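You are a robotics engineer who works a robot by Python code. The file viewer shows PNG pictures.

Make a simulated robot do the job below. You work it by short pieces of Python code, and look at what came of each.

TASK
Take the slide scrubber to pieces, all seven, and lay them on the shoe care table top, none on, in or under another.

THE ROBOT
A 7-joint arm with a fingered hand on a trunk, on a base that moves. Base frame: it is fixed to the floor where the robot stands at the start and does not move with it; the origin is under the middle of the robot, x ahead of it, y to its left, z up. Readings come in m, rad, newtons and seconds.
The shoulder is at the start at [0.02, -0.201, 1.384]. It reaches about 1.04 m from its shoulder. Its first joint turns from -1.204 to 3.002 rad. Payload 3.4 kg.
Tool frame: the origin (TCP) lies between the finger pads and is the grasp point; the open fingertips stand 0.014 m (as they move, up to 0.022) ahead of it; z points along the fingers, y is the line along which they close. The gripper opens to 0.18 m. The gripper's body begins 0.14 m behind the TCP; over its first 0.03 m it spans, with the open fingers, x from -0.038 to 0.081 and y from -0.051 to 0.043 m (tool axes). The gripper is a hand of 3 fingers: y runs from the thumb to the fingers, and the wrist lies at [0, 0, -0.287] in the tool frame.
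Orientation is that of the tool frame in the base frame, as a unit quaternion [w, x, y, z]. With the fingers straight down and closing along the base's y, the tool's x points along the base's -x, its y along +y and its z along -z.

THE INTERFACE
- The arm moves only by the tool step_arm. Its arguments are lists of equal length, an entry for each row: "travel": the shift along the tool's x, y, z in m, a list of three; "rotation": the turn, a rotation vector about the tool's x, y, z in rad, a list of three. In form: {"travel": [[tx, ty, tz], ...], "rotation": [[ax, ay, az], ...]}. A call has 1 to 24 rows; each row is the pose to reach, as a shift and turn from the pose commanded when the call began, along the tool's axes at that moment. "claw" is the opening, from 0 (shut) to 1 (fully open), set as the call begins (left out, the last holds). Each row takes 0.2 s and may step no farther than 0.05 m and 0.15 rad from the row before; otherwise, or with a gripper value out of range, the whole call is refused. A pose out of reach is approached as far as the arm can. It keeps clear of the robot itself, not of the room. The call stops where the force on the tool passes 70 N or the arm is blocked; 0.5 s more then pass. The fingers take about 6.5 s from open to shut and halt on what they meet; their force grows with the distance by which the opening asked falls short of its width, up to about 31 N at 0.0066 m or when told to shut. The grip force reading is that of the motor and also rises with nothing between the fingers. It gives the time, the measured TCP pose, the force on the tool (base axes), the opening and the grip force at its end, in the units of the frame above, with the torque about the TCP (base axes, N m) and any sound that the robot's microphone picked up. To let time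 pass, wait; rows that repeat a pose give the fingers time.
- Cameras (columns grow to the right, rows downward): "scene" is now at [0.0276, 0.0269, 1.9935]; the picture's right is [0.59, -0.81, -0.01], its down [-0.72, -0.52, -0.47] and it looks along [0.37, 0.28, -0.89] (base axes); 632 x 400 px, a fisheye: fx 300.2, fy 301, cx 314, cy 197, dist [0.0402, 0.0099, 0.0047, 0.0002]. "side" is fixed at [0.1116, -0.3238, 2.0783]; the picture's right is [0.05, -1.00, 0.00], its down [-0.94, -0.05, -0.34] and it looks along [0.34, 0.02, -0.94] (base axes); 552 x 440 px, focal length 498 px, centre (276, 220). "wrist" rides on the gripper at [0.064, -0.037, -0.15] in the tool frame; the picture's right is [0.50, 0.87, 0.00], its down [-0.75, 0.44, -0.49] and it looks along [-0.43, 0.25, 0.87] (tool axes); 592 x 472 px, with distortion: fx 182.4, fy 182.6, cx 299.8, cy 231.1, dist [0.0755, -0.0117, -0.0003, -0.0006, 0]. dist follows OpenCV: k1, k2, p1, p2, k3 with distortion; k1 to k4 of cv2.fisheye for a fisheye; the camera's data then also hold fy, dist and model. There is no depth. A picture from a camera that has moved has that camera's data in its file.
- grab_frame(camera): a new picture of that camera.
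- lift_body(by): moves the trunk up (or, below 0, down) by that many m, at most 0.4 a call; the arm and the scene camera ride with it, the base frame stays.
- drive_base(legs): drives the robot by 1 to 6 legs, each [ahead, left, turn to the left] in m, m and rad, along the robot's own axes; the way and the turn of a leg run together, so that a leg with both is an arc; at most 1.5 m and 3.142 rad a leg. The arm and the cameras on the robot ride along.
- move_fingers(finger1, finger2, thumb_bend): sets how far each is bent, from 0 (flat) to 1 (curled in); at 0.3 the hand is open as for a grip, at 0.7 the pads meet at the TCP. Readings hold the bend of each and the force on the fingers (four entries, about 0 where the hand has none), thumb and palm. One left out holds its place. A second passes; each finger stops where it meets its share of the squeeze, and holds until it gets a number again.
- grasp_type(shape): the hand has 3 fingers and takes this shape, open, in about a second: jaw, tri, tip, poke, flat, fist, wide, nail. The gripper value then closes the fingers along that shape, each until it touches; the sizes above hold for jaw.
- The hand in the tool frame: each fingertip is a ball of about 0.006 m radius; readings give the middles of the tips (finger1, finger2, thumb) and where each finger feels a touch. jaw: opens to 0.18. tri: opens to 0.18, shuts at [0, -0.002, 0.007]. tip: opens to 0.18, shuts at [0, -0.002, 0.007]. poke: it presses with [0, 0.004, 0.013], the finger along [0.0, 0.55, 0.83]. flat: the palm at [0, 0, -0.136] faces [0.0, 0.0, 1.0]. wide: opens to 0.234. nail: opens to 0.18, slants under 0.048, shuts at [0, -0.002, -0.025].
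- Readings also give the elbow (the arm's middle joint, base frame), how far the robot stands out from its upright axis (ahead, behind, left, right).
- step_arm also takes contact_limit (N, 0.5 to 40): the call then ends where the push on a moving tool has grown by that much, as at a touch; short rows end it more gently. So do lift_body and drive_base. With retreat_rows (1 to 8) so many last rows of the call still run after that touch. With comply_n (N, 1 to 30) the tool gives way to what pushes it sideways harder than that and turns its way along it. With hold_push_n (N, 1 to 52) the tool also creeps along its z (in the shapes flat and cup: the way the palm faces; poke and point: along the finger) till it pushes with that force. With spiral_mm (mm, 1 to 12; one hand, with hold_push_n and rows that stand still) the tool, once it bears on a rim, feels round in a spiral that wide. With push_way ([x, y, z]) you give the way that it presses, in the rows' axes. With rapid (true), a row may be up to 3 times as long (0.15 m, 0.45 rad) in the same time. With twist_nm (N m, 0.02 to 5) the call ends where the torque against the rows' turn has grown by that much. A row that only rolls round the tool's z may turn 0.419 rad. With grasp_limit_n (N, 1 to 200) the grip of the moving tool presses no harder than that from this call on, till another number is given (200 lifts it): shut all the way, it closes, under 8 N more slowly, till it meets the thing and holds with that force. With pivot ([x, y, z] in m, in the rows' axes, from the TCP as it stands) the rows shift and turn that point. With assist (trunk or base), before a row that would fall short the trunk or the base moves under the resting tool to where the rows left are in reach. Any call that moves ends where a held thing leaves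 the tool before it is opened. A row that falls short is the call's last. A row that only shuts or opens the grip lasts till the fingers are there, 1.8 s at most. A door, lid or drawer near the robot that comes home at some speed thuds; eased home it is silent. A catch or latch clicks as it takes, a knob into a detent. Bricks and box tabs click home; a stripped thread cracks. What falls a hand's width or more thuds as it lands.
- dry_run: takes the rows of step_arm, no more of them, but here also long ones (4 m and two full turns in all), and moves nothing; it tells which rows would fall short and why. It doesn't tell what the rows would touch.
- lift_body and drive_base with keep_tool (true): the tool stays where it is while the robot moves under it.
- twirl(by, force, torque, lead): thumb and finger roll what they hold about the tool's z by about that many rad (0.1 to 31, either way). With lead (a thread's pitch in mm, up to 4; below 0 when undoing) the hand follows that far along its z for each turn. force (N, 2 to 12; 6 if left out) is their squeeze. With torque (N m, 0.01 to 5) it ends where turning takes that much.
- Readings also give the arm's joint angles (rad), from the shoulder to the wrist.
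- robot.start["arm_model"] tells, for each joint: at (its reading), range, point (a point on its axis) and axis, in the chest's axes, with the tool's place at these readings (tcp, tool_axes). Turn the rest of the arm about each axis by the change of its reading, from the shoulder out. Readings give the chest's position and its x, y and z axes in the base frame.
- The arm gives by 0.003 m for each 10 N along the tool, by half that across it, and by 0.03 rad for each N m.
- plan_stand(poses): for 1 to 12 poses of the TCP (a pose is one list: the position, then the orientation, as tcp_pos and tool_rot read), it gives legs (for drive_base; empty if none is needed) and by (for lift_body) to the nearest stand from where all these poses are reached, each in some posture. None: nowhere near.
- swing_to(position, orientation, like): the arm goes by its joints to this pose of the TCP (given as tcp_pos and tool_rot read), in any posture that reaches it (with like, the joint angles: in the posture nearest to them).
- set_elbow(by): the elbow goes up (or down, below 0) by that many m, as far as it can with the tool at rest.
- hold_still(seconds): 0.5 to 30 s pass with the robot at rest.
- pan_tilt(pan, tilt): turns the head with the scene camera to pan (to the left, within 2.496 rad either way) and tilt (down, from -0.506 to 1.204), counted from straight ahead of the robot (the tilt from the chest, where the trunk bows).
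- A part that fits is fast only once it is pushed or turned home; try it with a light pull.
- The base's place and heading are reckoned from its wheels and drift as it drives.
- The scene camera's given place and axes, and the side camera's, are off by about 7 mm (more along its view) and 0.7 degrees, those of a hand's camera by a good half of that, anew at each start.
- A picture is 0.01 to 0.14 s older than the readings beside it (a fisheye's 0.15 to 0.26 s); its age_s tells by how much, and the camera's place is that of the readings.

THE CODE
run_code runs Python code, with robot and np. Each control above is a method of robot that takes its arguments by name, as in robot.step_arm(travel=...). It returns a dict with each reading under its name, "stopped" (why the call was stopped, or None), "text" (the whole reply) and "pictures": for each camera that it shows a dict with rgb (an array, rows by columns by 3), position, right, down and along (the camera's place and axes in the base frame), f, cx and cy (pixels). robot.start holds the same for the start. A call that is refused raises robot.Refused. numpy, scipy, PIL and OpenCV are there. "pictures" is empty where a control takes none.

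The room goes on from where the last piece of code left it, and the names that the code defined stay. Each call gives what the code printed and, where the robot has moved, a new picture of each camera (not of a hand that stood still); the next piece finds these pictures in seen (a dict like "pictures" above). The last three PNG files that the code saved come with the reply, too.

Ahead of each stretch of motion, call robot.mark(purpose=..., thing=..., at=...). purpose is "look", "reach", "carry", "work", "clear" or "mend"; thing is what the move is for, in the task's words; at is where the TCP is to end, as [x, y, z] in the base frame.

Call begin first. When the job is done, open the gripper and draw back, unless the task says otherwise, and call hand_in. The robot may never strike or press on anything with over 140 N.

Request:
begin()

```text
The code runs in /workdir/runs/start0.
time_s: 0.0
tcp_pos: [0.3057, -0.5697, 1.1845]
tool_rot: [0.0, 0.0, 1.0, 0.0]
force: [0.9, 0.4, -1.0]
wrist_torque: [0.0, -0.02, 0.0]
width: 0.18
gripper_force: 0.1
shape: jaw
bend: [0.3, 0.3, 0.3]
finger forces: [0.0, 0.1, 0.0, 0.0, 0.0, 0.0]
fingertips: [[0.0834, 0.0473, 0.006], [-0.0827, 0.0483, 0.0076], [0.0, -0.0964, 0.0066]]
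joint angles: [1.107, 1.908, -0.953, 2.154, 1.784, -1.634, -1.271]
elbow: [-0.0643, -0.5712, 1.4458]
trunk travel left (down, up): [-0.49, 0.053]
robot x, y, heading: [-0.0038, -0.0014, -0.004]
stands out: [0.398, 0.258, 0.237, 0.675]
chest position: [0.0017, -0.0094, 1.3836]
chest axes: [[1.0, 0.0, -0.0023], [0.0, 1.0, 0.0064], [0.0023, -0.0064, 1.0]]
head pan, tilt: [0.627, 1.089]
at 0 s; pictures: scene, wrist, side
```

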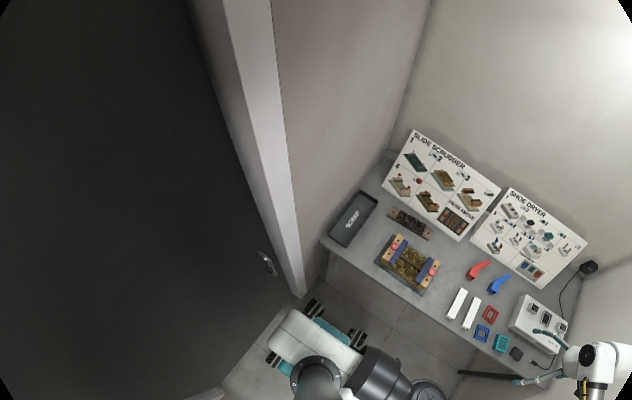

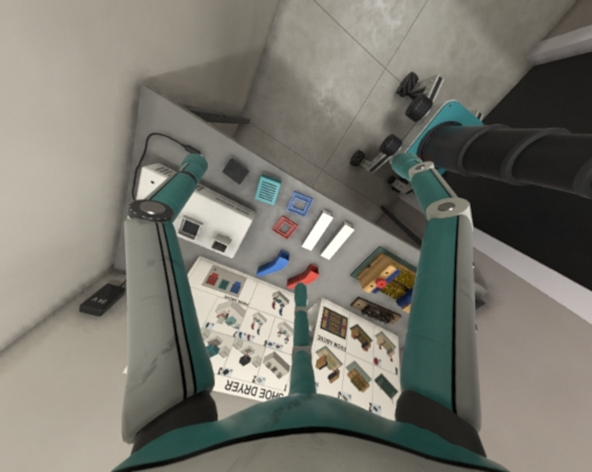

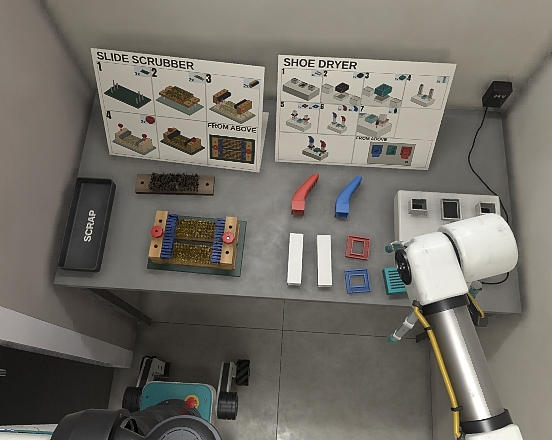

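```python
from PIL import Image
import cv2
print(robot.start.keys())
P=robot.start['pictures']
for k,v in P.items():
    print(k,{a:(b if a!='rgb' else b.shape) for a,b in v.items()})
def crop(p,box,s,name):
    im=Image.fromarray(p['rgb']).crop(box); im=im.resize((int(im.width*s),int(im.height*s)),Image.LANCZOS); im.save(name)
crop(P['side'],(85,40,275,180),6,'a.png')
crop(P['side'],(125,160,265,290),8,'b.png')
crop(P['scene'],(360,120,510,305),6,'c.png')
print(robot.start['arm_model'])
```

```text
dict_keys(['stopped', 'text', 'time_s', 'tcp_pos', 'tool_rot', 'force', 'wrist_torque', 'width', 'gripper_force', 'shape', 'bend', 'finger forces', 'fingertips', 'joint angles', 'elbow', 'trunk travel left (down, up)', 'robot x, y, heading', 'stands out', 'chest position', 'chest axes', 'head pan, tilt', 'pictures', 'arm_model'])
scene {'position': array([0.0276, 0.0269, 1.9935]), 'right': array([ 0.586 , -0.8103, -0.0056]), 'down': array([-0.7188, -0.5166, -0.4653]), 'along': array([ 0.3742,  0.2767, -0.8851]), 'f': 300.2, 'cx': 314.0, 'cy': 197.0, 'fy': 301.0, 'dist': array([0.0402, 0.0099, 0.0047, 0.0002]), 'model': 'fisheye', 'age_s': 0.172, 'rgb': (400, 632, 3)}
wrist {'position': array([ 0.239 , -0.6066,  1.3349]), 'right': array([-5.014e-01,  8.652e-01, -7.000e-04]), 'down': array([0.7534, 0.437 , 0.4914]), 'along': array([ 0.4254,  0.2458, -0.871 ]), 'f': 182.4, 'cx': 299.8, 'cy': 231.1, 'fy': 182.6, 'dist': array([ 0.0755, -0.0117, -0.0003, -0.0006,  0.    ]), 'model': 'radial', 'age_s': 0.046, 'rgb': (472, 592, 3)}
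side {'position': array([ 0.1116, -0.3238,  2.0783]), 'right': array([ 0.0506, -0.9987,  0.    ]), 'down': array([-0.9401, -0.0476, -0.3376]), 'along': array([ 0.3372,  0.0171, -0.9413]), 'f': 497.8, 'cx': 276.0, 'cy': 220.0, 'age_s': 0.026, 'rgb': (440, 552, 3)}
{'at': [1.10619, 1.90712, -0.95312, 2.15461, 1.78442, -1.63433, -1.27147], 'range': [[-1.15192, 2.96706], [-0.40143, 2.56563], [-2.56563, 2.56563], [0.03491, 2.51327], [-2.86234, 2.86234], [-2.00713, 2.00713], [-3.00197, 3.00197]], 'point': [[0.019, -0.1172, 0.0013], [0.019, -0.1922, 0.0018], [-0.015, -0.301, 0.0196], [-0.0641, -0.5636, 0.0666], [0.053, -0.56, 0.0808], [0.3029, -0.5518, 0.0966], [0.303, -0.5526, 0.0416]], 'axis': [[0.0, -1.0, 0.0064], [-0.4474, -0.0057, -0.8943], [-0.2952, -0.943, 0.1537], [-0.1242, 0.1974, 0.9724], [0.9532, 0.2961, 0.0616], [0.2958, -0.9551, 0.0136], [0.0023, -0.0135, -0.9999]], 'slides': [False, False, False, False, False, False, False], 'tcp': [0.3036, -0.5557, -0.1906], 'tool_axes': [[-1.0, -0.001, -0.0023], [-0.001, 0.9999, -0.0135], [0.0023, -0.0135, -0.9999]]}
at 0 s; pictures: a.png, b.png, c.png
```

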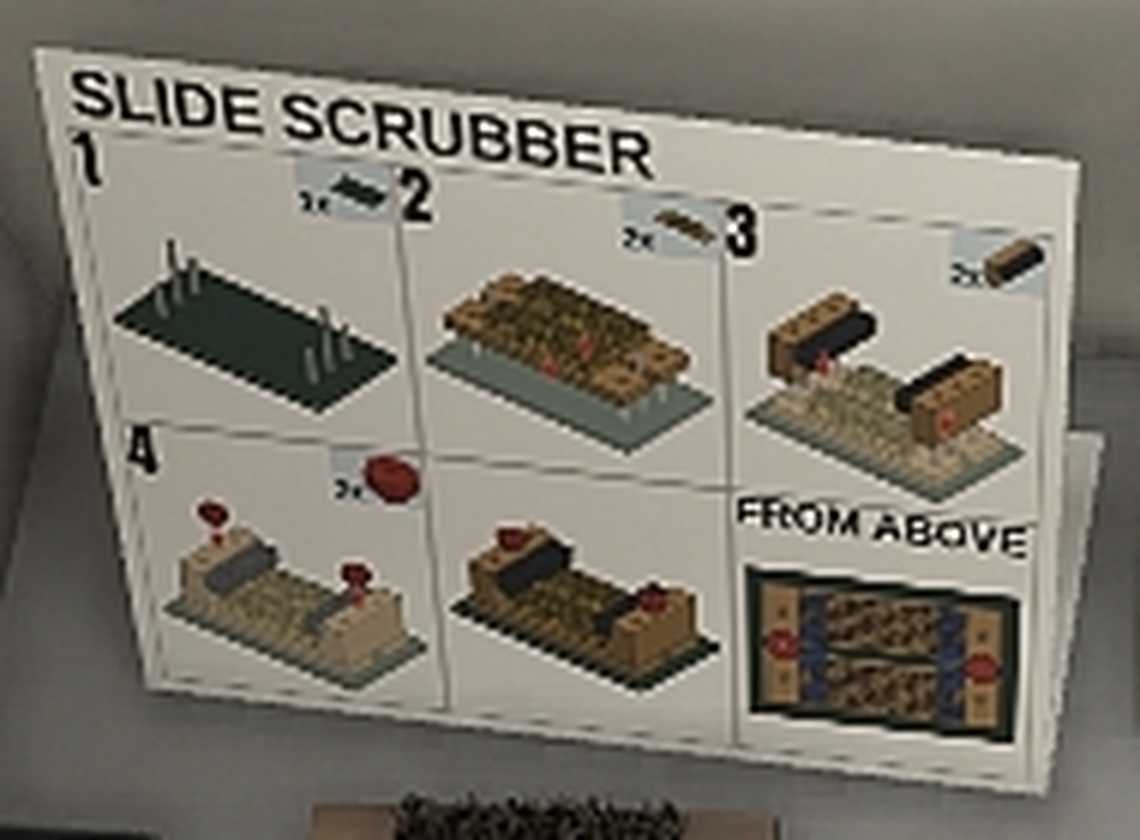

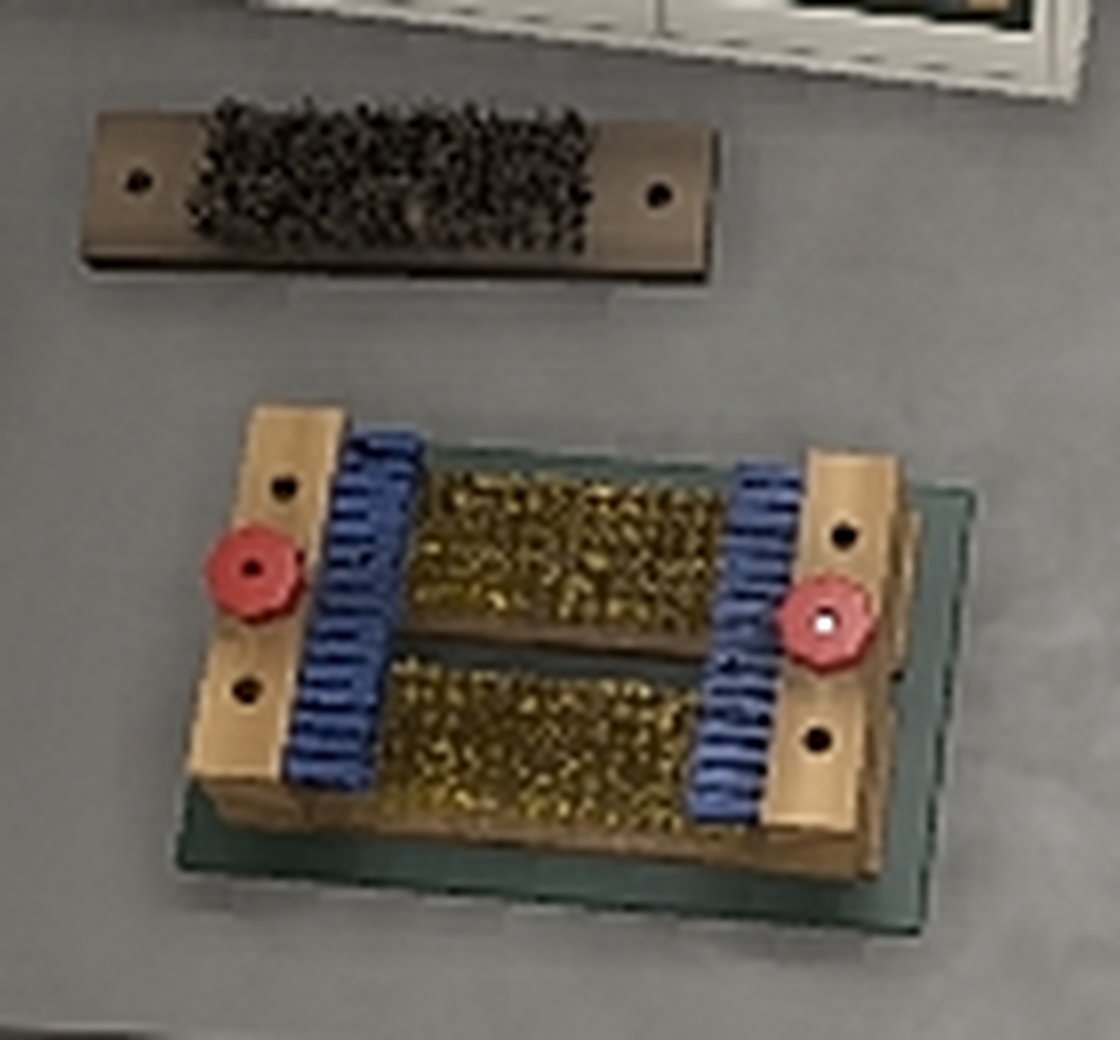

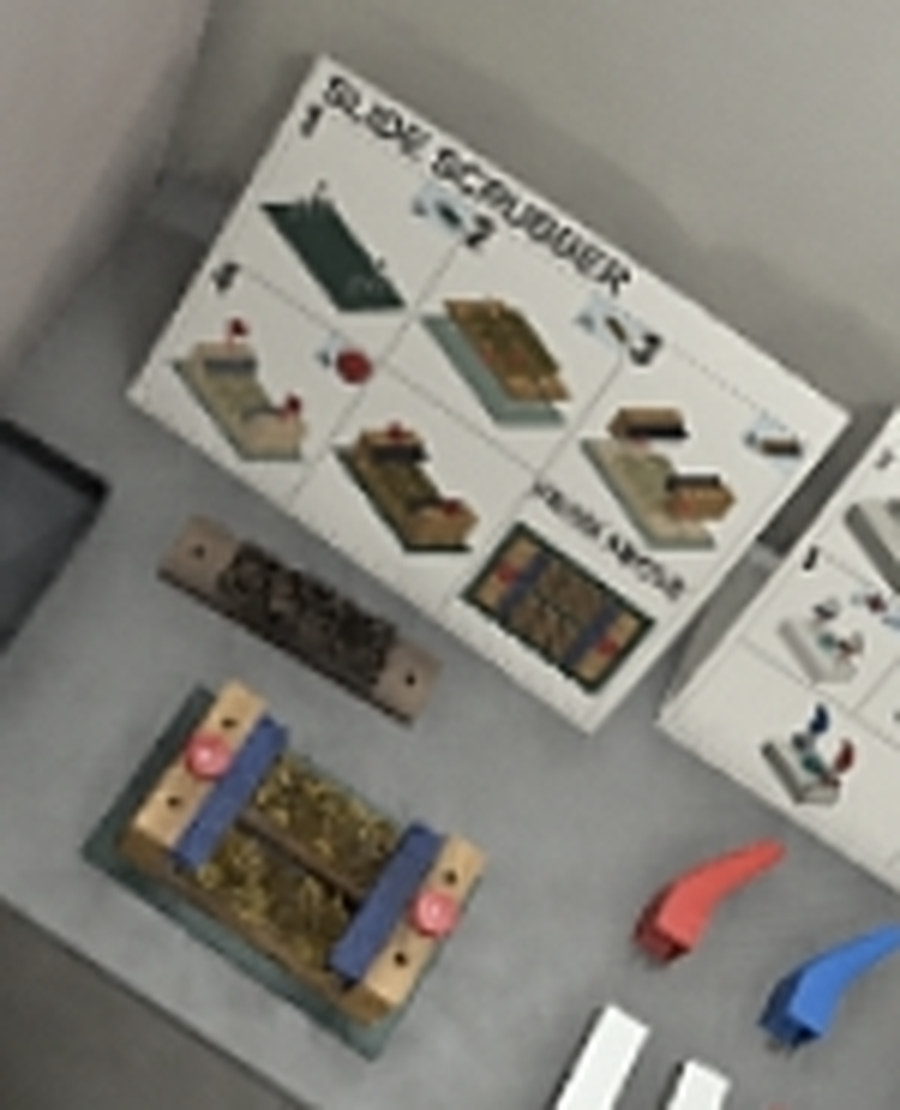

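```python
from scipy.spatial.transform import Rotation as Rot
from scipy.optimize import least_squares
np.set_printoptions(precision=4,suppress=True,linewidth=150)
def Kof(p): return np.array([[p['f'],0,p['cx']],[0,p.get('fy',p['f']),p['cy']],[0,0,1.]])
def Rof(p):
    M=np.array([p['right'],p['down'],p['along']]).T
    u,s,vt=np.linalg.svd(M); return u@vt
def ray(p,uv):
    uv=np.array(uv,float).reshape(1,1,2); K=Kof(p)
    if p.get('model')=='fisheye': n=cv2.fisheye.undistortPoints(uv,K,np.array(p['dist']).reshape(4,1))
    elif 'dist' in p: n=cv2.undistortPointsIter(uv,K,np.array(p['dist']),None,None,(3,100,1e-9))
    else: n=cv2.undistortPoints(uv,K,None)
    d=Rof(p)@np.array([n[0,0,0],n[0,0,1],1.]); return np.array(p['position']),d/np.linalg.norm(d)
def proj(p,X):
    X=np.atleast_2d(np.array(X,float)); c=(X-p['position'])@Rof(p); K=Kof(p)
    if p.get('model')=='fisheye': uv,_=cv2.fisheye.projectPoints(c.reshape(-1,1,3),np.zeros(3),np.zeros(3),K,np.array(p['dist']).reshape(4,1))
    else: uv,_=cv2.projectPoints(c.reshape(-1,1,3),np.zeros(3),np.zeros(3),K,np.array(p['dist']) if 'dist' in p else None)
    return uv.reshape(-1,2)
def onz(p,uv,z):
    o,d=ray(p,uv); return o+d*(z-o[2])/d[2]
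def tri(obs):
    A=np.zeros((3,3)); b=np.zeros(3); rs=[ray(p,uv) for p,uv in obs]
    for o,d in rs:
        M=np.eye(3)-np.outer(d,d); A+=M; b+=M@o
    X=np.linalg.solve(A,b)
    return X,[round(float(np.linalg.norm(np.cross(X-o,d))),4) for o,d in rs]
P0=P
def fb(x,y): return (125+x/8-.5,160+y/8-.5)
def fc(x,y): return (360+x/6-.5,120+y/6-.5)
pts={'knobL':((253,570),(208,756)),'knobR':((825,622),(436,911)),'holeLf':((285,487),(229,722)),'holeLn':((246,690),(175,802)),
'holeRf':((843,535),(450,876)),'holeRn':((818,739),(401,959)),'baseNL':((177,866),(84,853)),'baseNR':((921,932),(374,1060)),
'oldL':((138,181),(198,551)),'oldR':((659,195),(410,679))}
for k,(a,b) in pts.items(): print(k,*tri([(P['side'],fb(*a)),(P['scene'],fc(*b))]))
crop(P['wrist'],(330,220,450,340),8,'a.png')
crop(P['side'],(0,0,552,440),2.4,'b.png')
crop(P['scene'],(300,100,632,400),4,'c.png')
```

```text
knobL [ 0.4866 -0.0095  0.9216] [0.0035, 0.0035]
knobR [ 0.479  -0.186   0.9244] [0.0045, 0.0045]
holeLf [ 0.5213 -0.0105  0.9039] [0.0047, 0.0047]
holeLn [ 0.4538 -0.0078  0.9054] [0.0043, 0.0043]
holeRf [ 0.5135 -0.187   0.9049] [0.0042, 0.0042]
holeRn [ 0.4475 -0.1847  0.904 ] [0.0042, 0.0042]
baseNL [0.4128 0.0233 0.8428] [0.0046, 0.0046]
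baseNR [ 0.4042 -0.2151  0.8362] [0.0039, 0.0039]
oldL [0.6493 0.0697 0.8435] [0.0048, 0.0048]
oldR [ 0.6524 -0.1077  0.8444] [0.0045, 0.0045]
at 0 s; pictures: a.png, b.png, c.png
```

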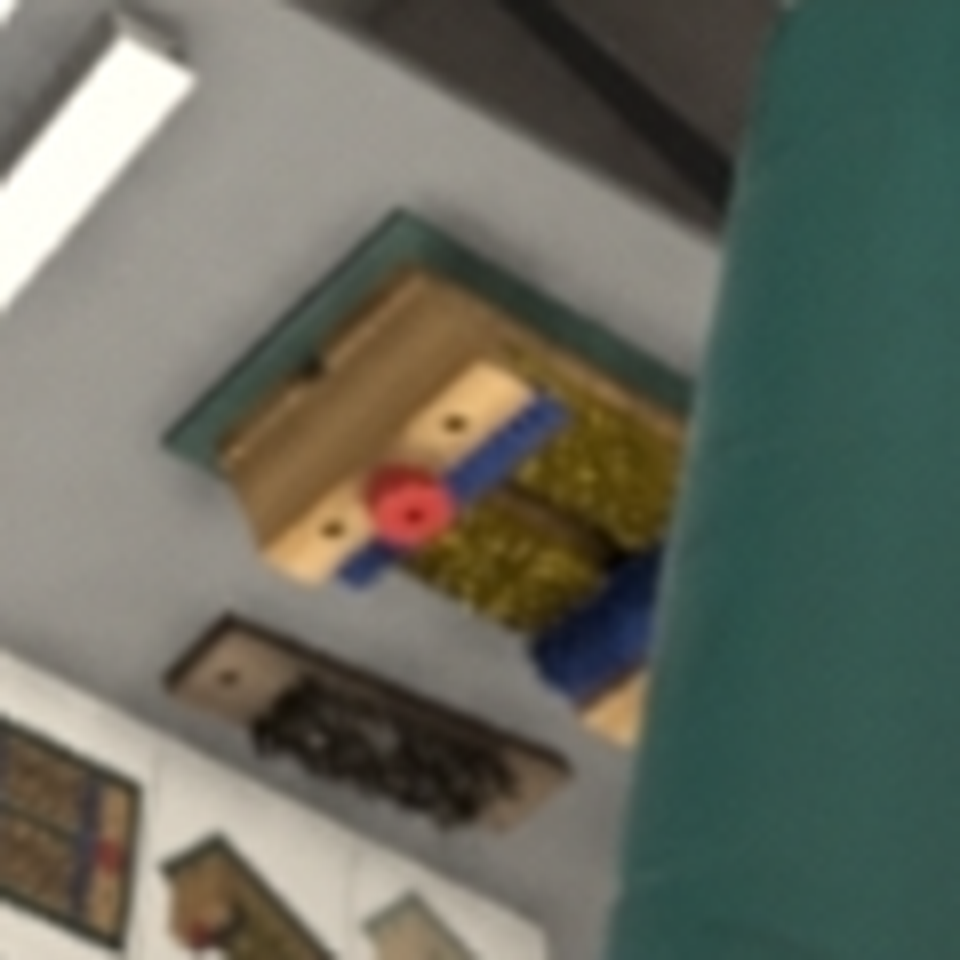

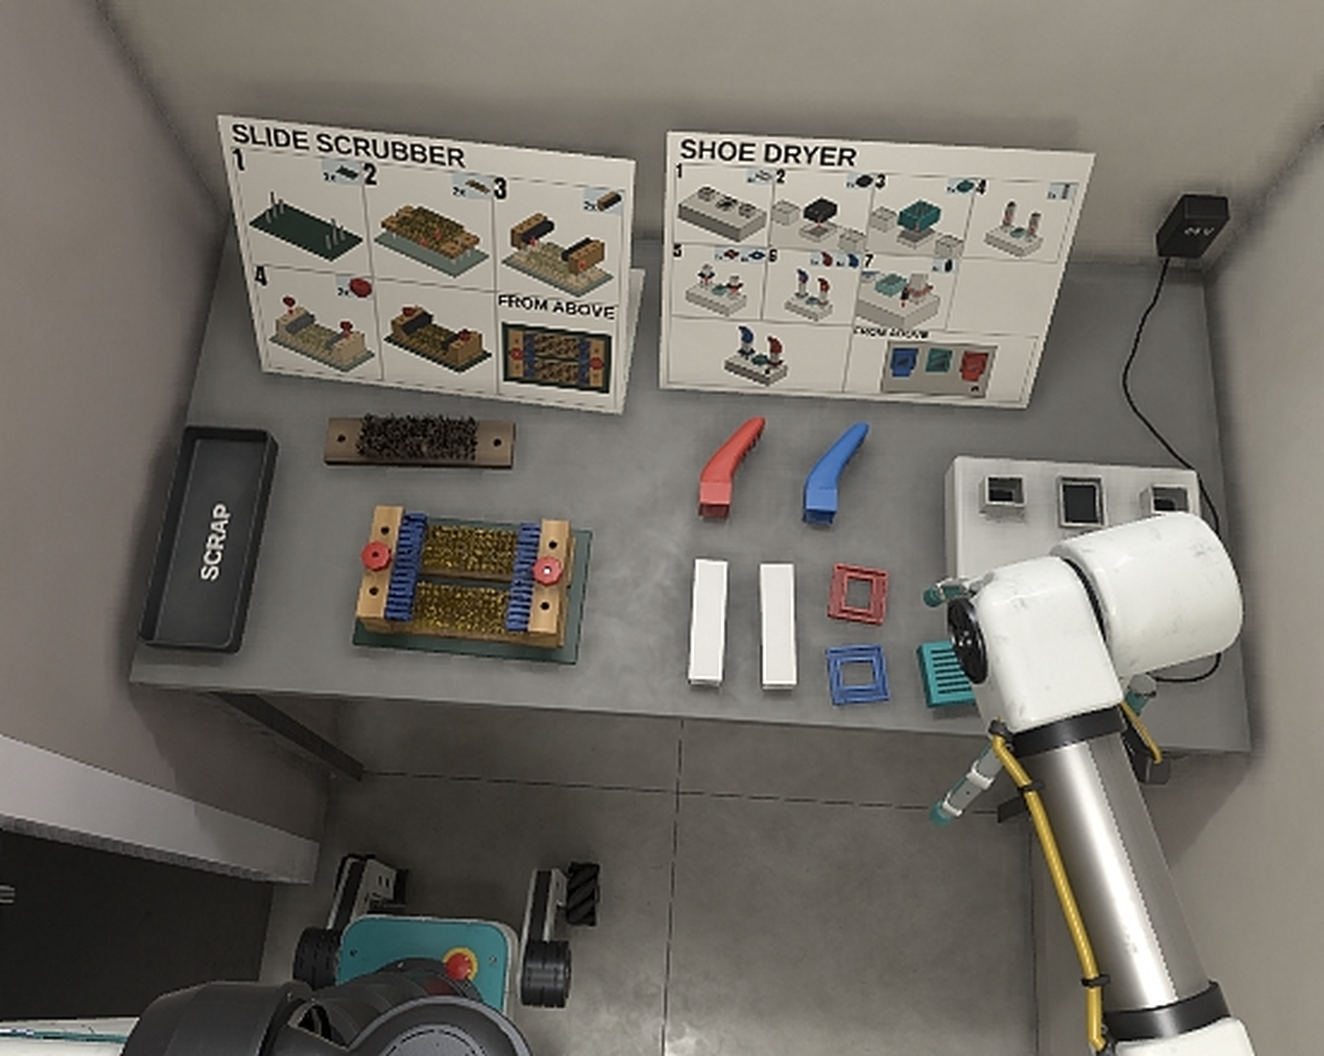

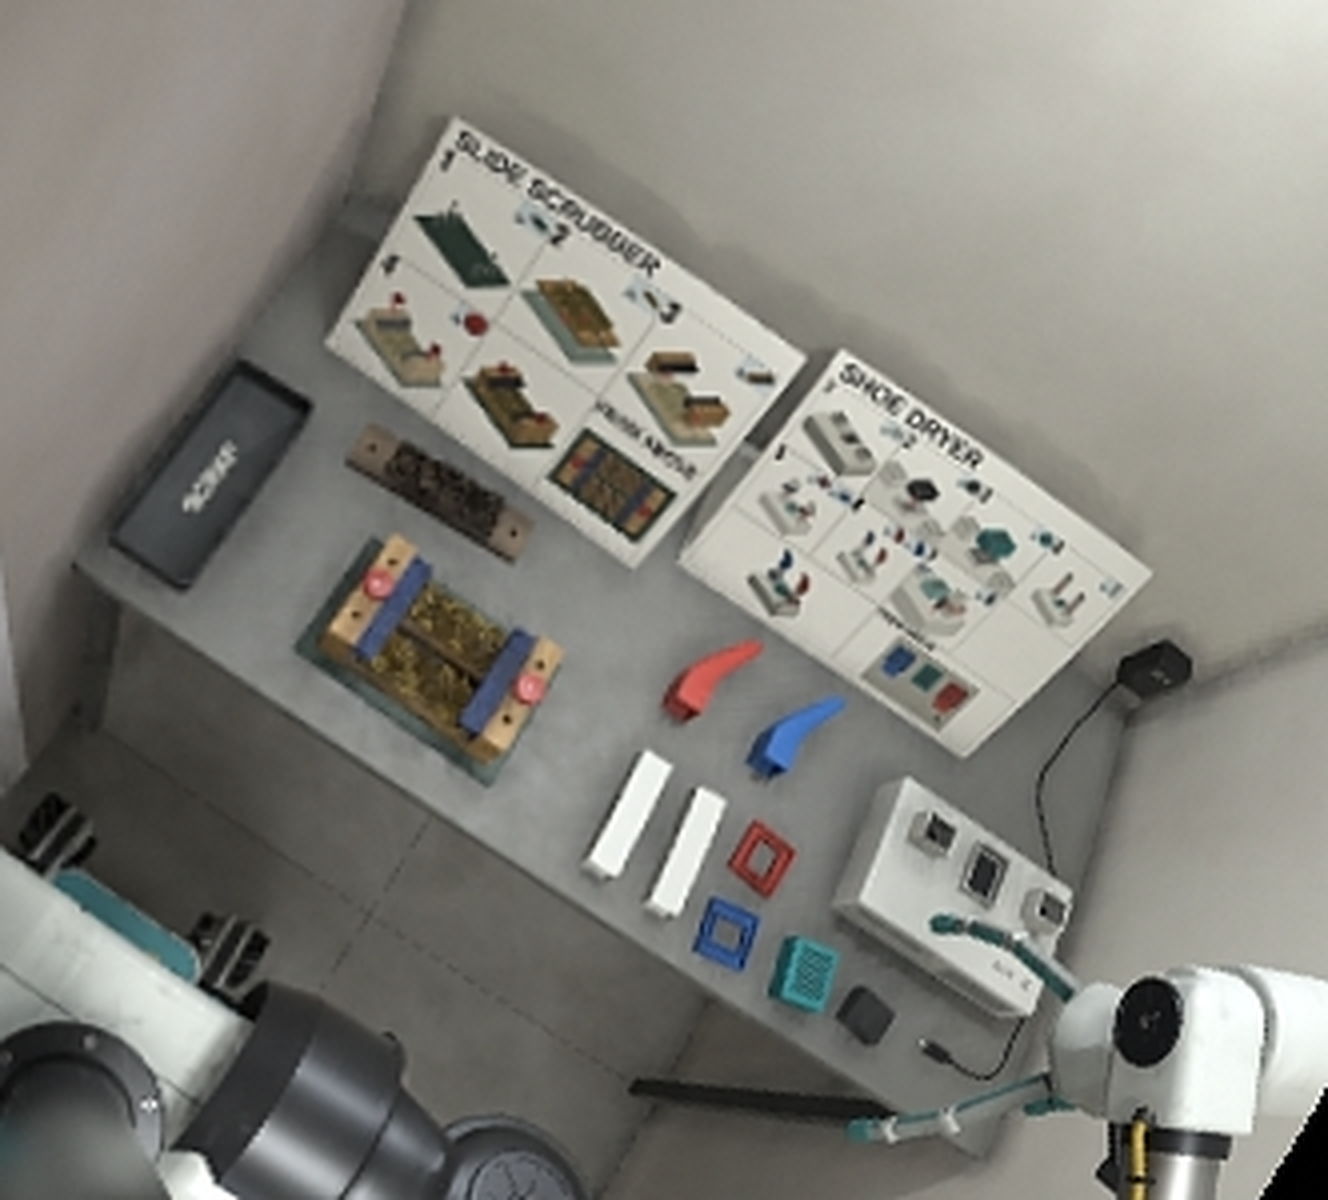

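```python
def fa(x,y): return (330+x/8-.5,220+y/8-.5)
wp={'knobR':(414,514),'holeRf':(333,527),'holeRn':(455,424),'baseNR':(399,209),'oldR':(231,678)}
for k,w in wp.items():
    a,b=pts[k]
    print(k,*tri([(P['side'],fb(*a)),(P['scene'],fc(*b)),(P['wrist'],fa(*w))]),*tri([(P['side'],fb(*a)),(P['wrist'],fa(*w))]),*tri([(P['scene'],fc(*b)),(P['wrist'],fa(*w))]))
def ortho(p,z,x0,x1,y0,y1,res,name,grid=0.05):
    xs=np.arange(x1,x0,-res); ys=np.arange(y1,y0,-res)
    G=np.array([[x,y,z] for x in xs for y in ys]) if False else np.stack([np.repeat(xs,len(ys)),np.tile(ys,len(xs)),np.full(len(xs)*len(ys),z)],1)
    uv=proj(p,G).reshape(len(xs),len(ys),2).astype(np.float32)
    im=cv2.remap(p['rgb'],uv[...,0],uv[...,1],cv2.INTER_CUBIC).copy()
    if grid:
        ov=im.copy()
        for x in np.arange(np.ceil(x0/grid)*grid,x1,grid):
            r=int(round((x1-x)/res)); cv2.line(ov,(0,r),(im.shape[1],r),(255,255,0),1)
        for y in np.arange(np.ceil(y0/grid)*grid,y1,grid):
            c=int(round((y1-y)/res)); cv2.line(ov,(c,0),(c,im.shape[0]),(255,255,0),1)
        im=cv2.addWeighted(im,.7,ov,.3,0)
        for x in np.arange(np.ceil(x0/grid)*grid,x1,grid):
            r=int(round((x1-x)/res)); cv2.putText(im,'%.2f'%x,(2,r-2),0,.4,(255,255,0),1)
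        for y in np.arange(np.ceil(y0/grid)*grid,y1,grid):
            c=int(round((y1-y)/res)); cv2.putText(im,'%.2f'%y,(c+2,12),0,.4,(255,255,0),1)
    if name: Image.fromarray(im).save(name)
    return im
ortho(P['side'],0.835,0.3,0.95,-0.65,0.35,0.0008,'a.png')
crop(P['wrist'],(0,0,592,472),2.3,'b.png')
```

```text
knobR [ 0.4776 -0.1857  0.9238] [0.0033, 0.0059, 0.0031] [ 0.4738 -0.1876  0.9252] [0.0004, 0.0004] [ 0.4795 -0.1842  0.9232] [0.0043, 0.0043]
holeRf [ 0.5121 -0.1867  0.9033] [0.0027, 0.006, 0.0039] [ 0.5084 -0.1881  0.904 ] [0.0011, 0.0011] [ 0.5137 -0.1854  0.9026] [0.0048, 0.0048]
holeRn [ 0.4456 -0.1844  0.9045] [0.0029, 0.0057, 0.0033] [ 0.4421 -0.1863  0.9059] [0.0006, 0.0006] [ 0.4471 -0.1831  0.9039] [0.0044, 0.0044]
baseNR [ 0.4029 -0.215   0.8359] [0.0026, 0.0051, 0.0027] [ 0.3999 -0.2164  0.8371] [0.0003, 0.0003] [ 0.4043 -0.2141  0.8354] [0.0039, 0.0039]
oldR [ 0.6502 -0.1072  0.8453] [0.0034, 0.0058, 0.0033] [ 0.6455 -0.1097  0.8474] [0.0009, 0.0009] [ 0.6524 -0.1053  0.8444] [0.0043, 0.0043]
at 0 s; pictures: a.png, b.png
```

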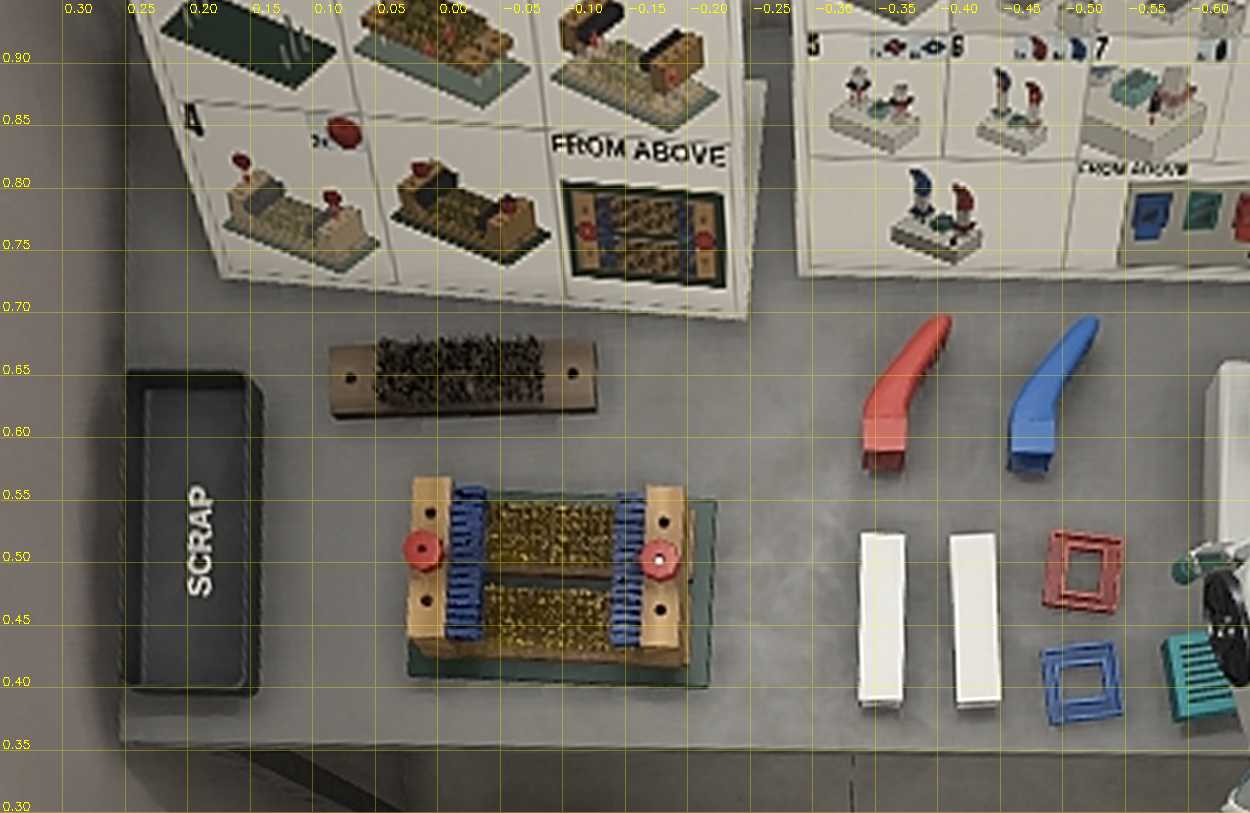

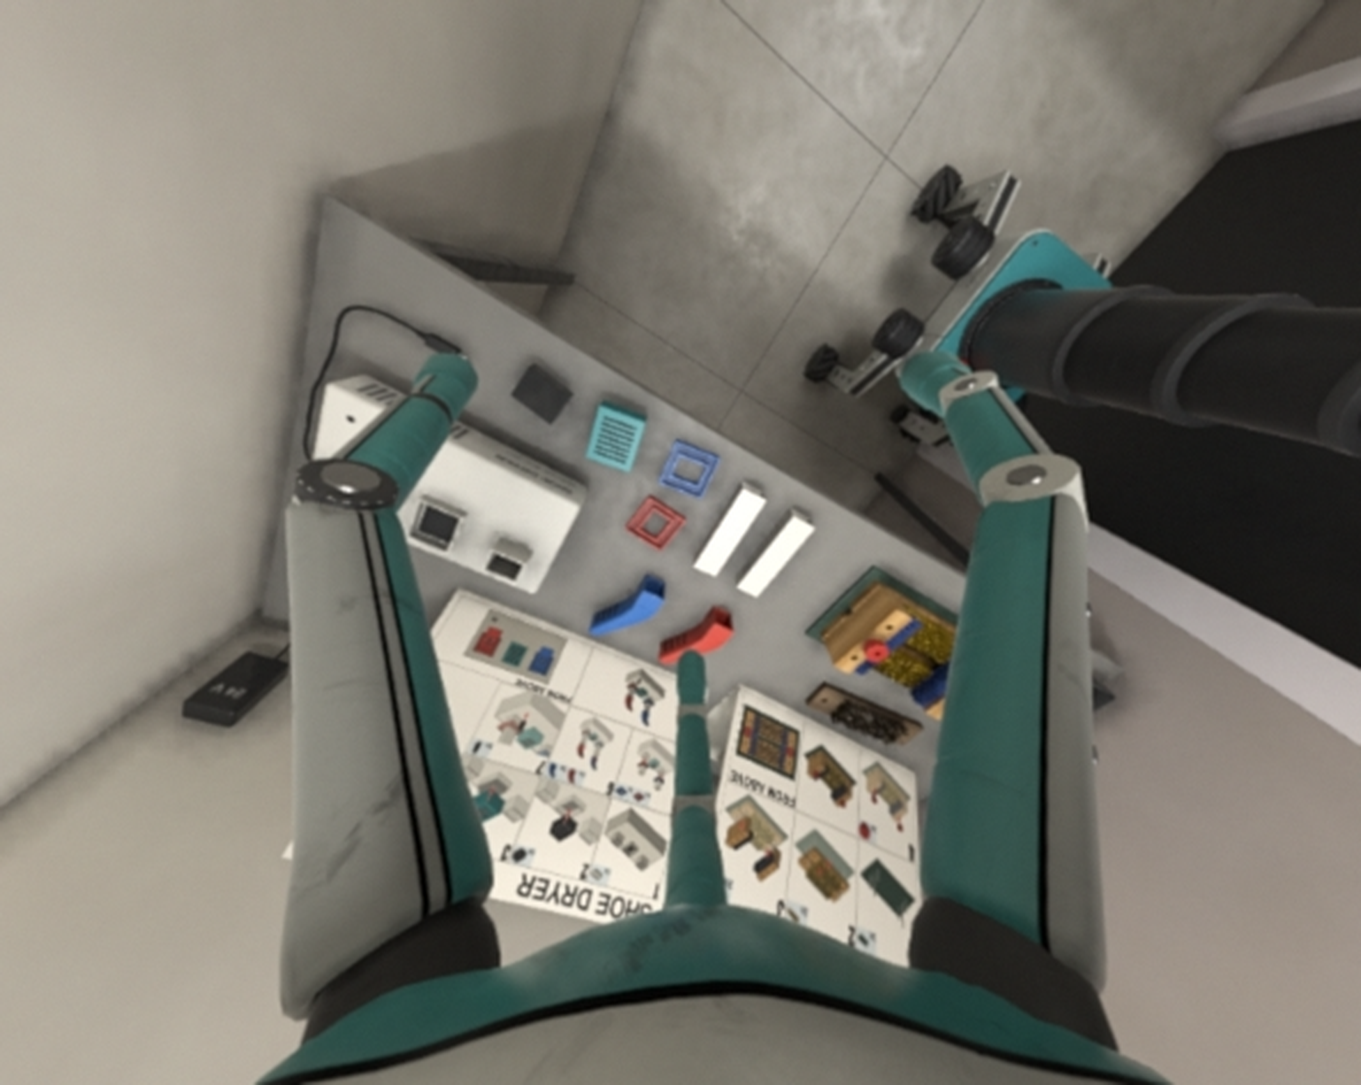

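```python
from scipy.spatial.transform import Slerp
from scipy.interpolate import PchipInterpolator
def q2R(q): return Rot.from_quat([q[1],q[2],q[3],q[0]])
def R2q(R):
    q=R.as_quat(); return [q[3],q[0],q[1],q[2]]
RD=q2R([0,0,1,0])
def Ry(deg): return Rot.from_euler('z',deg,degrees=True)*RD
S={'r':robot.start,'p':np.array(robot.start['tcp_pos']),'R':q2R(robot.start['tool_rot'])}
LOG=[]
def show(r,keys=('stopped','time_s','tcp_pos','tool_rot','force','wrist_torque','width','gripper_force','bend','finger forces','fingertips','joint angles')):
    for k in keys:
        if k in r: print(k,':',r[k])
def upd(r,p=None,R=None):
    S['r']=r; LOG.append(r)
    S['p']=np.array(r['tcp_pos']) if p is None else np.array(p); S['R']=q2R(r['tool_rot']) if R is None else R
    return r
def path(wps,R1=None,v=0.04,w=0.12,blend=0.03,rspan=(0,1),n=None):
    # rounded polyline with an eased speed; returns poses in the base frame
    pts=[S['p']]+[np.array(x,float) for x in wps]
    dense=[pts[0]]
    for i in range(1,len(pts)-1):
        a,b,c=pts[i-1],pts[i],pts[i+1]
        d=min(blend,np.linalg.norm(b-a)/2,np.linalg.norm(c-b)/2)
        s=b+(a-b)/np.linalg.norm(a-b)*d; e=b+(c-b)/np.linalg.norm(c-b)*d
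        for t in np.linspace(0,1,12): dense.append((1-t)**2*s+2*t*(1-t)*b+t*t*e)
    dense.append(pts[-1]); dense=np.array(dense)
    L=np.r_[0,np.cumsum(np.linalg.norm(np.diff(dense,axis=0),axis=1))]
    R0=S['R']; R1=R0 if R1 is None else R1
    rv=(R1*R0.inv()).as_rotvec(); ang=np.linalg.norm(rv)
    for N in (range(2,200) if n is None else [n]):
        t=(np.arange(N)+.5)/N; sp=np.minimum(1,np.minimum(t,1-t)/0.25+0.1); s=np.cumsum(sp)/sp.sum()
        u=np.clip((s-rspan[0])/(rspan[1]-rspan[0]),0,1)
        if np.diff(np.r_[0,s]).max()*L[-1]<=v and np.diff(np.r_[0,u]).max()*ang<=w: break
    ps=np.stack([np.interp(s*L[-1],L,dense[:,k]) for k in range(3)],1)
    return [(ps[i],Rot.from_rotvec(rv*u[i])*R0) for i in range(N)]
def rows(poses):
    Ri=S['R'].inv()
    return dict(travel=[Ri.apply(p-S['p']).tolist() for p,R in poses],rotation=[(Ri*R).as_rotvec().tolist() for p,R in poses])
def go(poses,**kw):
    assert len(poses)<=24,len(poses)
    r=robot.step_arm(**rows(poses),**kw)
    return upd(r)
ps=path([[0.44,-0.27,1.08],[0.475,-0.187,0.985]],Ry(0),v=0.032,blend=0.08)
print(len(ps)); print(robot.dry_run(**rows(ps))['text'])
print(robot.plan_stand(poses=[[0.475,-0.187,0.92]+R2q(Ry(0)),[0.485,-0.01,0.92]+R2q(Ry(0)),[0.485,0.08,0.85]+R2q(Ry(0)),[0.66,-0.28,0.85]+R2q(Ry(0)),[0.45,-0.1,0.85]+R2q(Ry(90)),[0.45,-0.1,0.85]+R2q(Ry(-90))])['text'])
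```

```text
19
every row is in reach
fingertips at the last pose, as now bent (base frame): [[0.39, -0.139, 0.979], [0.556, -0.139, 0.979], [0.474, -0.283, 0.979]]
legs: [[0.075, 0.0, 0.0]]
by: -0.1
at 0 s; pictures: scene, wrist, side
```

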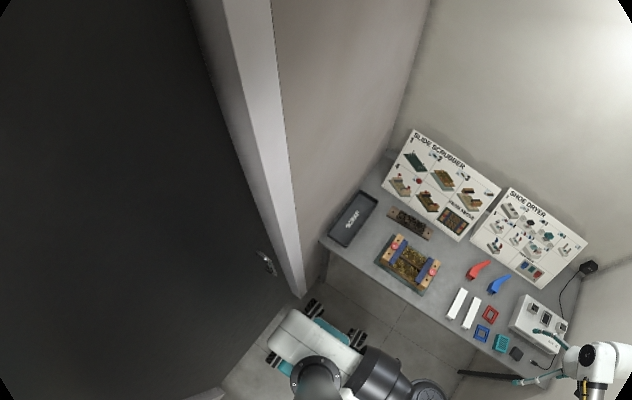

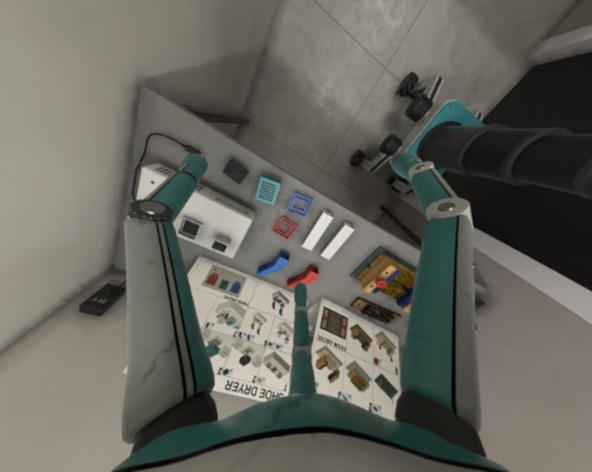

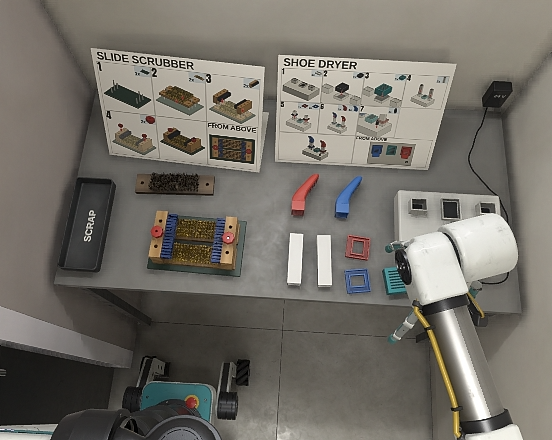

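```python
for p,y in [([0.475,-0.187,0.92],0),([0.485,-0.01,0.92],0),([0.485,0.08,0.845],0),([0.485,0.08,0.845],90),([0.485,0.08,0.845],-90),([0.65,-0.28,0.87],0),([0.63,-0.17,0.87],0),([0.45,-0.1,0.85],90),([0.45,-0.1,0.85],-90),([0.47,-0.28,0.845],0),([0.585,-0.05,0.845],0)]:
    d=robot.dry_run(**rows([(np.array([0.475,-0.187,0.985]),Ry(0)),(np.array(p)+[0,0,.1],Ry(y)),(np.array(p),Ry(y))]))
    print(p,y,d['text'].split('\n')[0],'|',robot.plan_stand(poses=[p+R2q(Ry(y))])['text'].replace('\n',' '))
print(d.keys())
```

```text
[0.475, -0.187, 0.92] 0 every row is in reach | legs: [] by: 0.0
[0.485, -0.01, 0.92] 0 every row is in reach | legs: [] by: 0.0
[0.485, 0.08, 0.845] 0 every row is in reach | legs: [] by: 0.0
[0.485, 0.08, 0.845] 90 every row is in reach | legs: [] by: 0.0
[0.485, 0.08, 0.845] -90 every row is in reach | legs: [] by: 0.0
[0.65, -0.28, 0.87] 0 every row is in reach | legs: [[0.075, 0.0, 0.0]] by: 0.0
[0.63, -0.17, 0.87] 0 every row is in reach | legs: [[0.075, 0.0, 0.0]] by: 0.0
[0.45, -0.1, 0.85] 90 every row is in reach | legs: [] by: 0.0
[0.45, -0.1, 0.85] -90 every row is in reach | legs: [] by: 0.0
[0.47, -0.28, 0.845] 0 every row is in reach | legs: [] by: 0.0
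[0.585, -0.05, 0.845] 0 every row is in reach | legs: [] by: -0.1
dict_keys(['stopped', 'text', 'every row is in reach', 'fingertips at the last pose, as now bent (base frame)', 'pictures'])
at 0 s; pictures: scene, wrist, side
```

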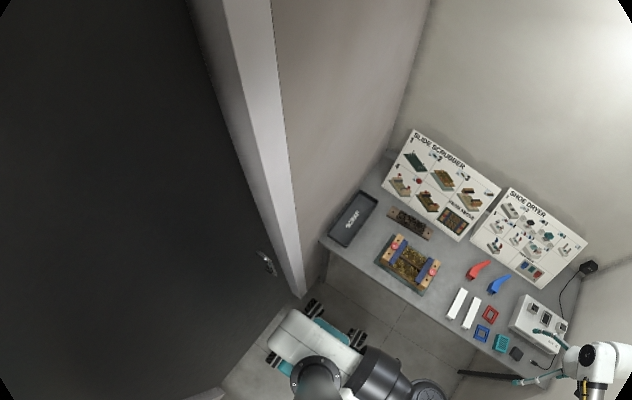

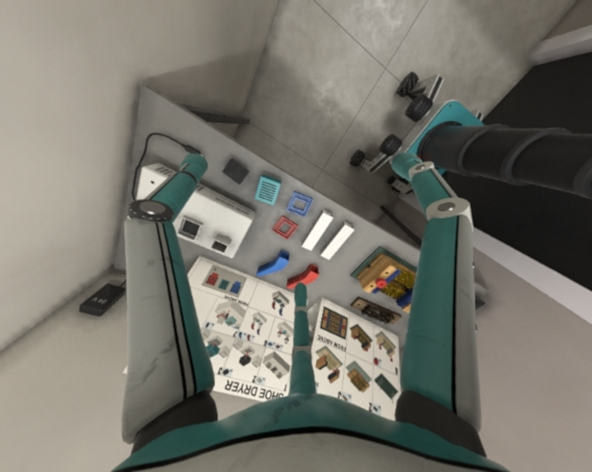

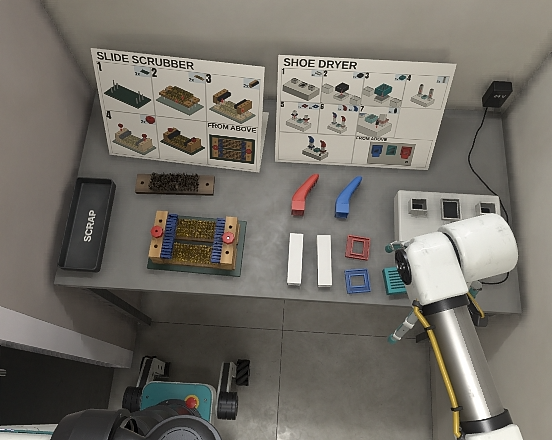

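```python
robot.mark(purpose="reach",thing="right red knob of the slide scrubber",at=[0.475,-0.187,0.925])
r=upd(robot.grasp_type(shape='tip')); show(r,('stopped','fingertips','width'))
r=go(path([[0.44,-0.27,1.08],[0.475,-0.187,0.975]],Ry(0),v=0.032,blend=0.08),claw=0.33)
print(r['text'])
W1=robot.grab_frame(camera='wrist')['pictures']['wrist']
crop(W1,(0,0,592,472),2.3,'a.png')
crop(W1,(200,130,440,340),5,'b.png')
```

```text
stopped : None
fingertips : [[0.0834, 0.0473, 0.006], [-0.0827, 0.0483, 0.0076], [0.0, -0.0964, 0.0066]]
width : 0.18
time_s: 6.1
tcp_pos: [0.4744, -0.1871, 0.9762]
tool_rot: [-0.001, 0.0, 1.0, 0.0]
force: [-0.2, 0.9, -0.5]
wrist_torque: [0.03, 0.0, -0.02]
width: 0.059
gripper_force: 0.1
shape: tip
bend: [0.57, 0.57, 0.57]
finger forces: [0.0, 0.0, 0.0, 0.0, 0.0, 0.1]
fingertips: [[0.0313, 0.018, 0.0067], [-0.0318, 0.0181, 0.0077], [0.0002, -0.0363, 0.007]]
joint angles: [0.949, 0.86, -1.183, 2.15, 1.182, -1.696, -0.386]
elbow: [0.2516, -0.4731, 1.2347]
joints allow a turn about the tool's z of: [3.491, -2.618]
trunk travel left (down, up): [-0.49, 0.053]
robot x, y, heading: [-0.0038, -0.0014, -0.004]
stands out: [0.546, 0.256, 0.237, 0.557]
chest position: [0.0035, -0.0061, 1.3847]
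chest axes: [[1.0, 0.0, -0.0041], [0.0, 1.0, 0.0044], [0.0041, -0.0044, 1.0]]
head pan, tilt: [0.627, 1.089]
at 6 s; pictures: scene, wrist, side, a.png, b.png
```

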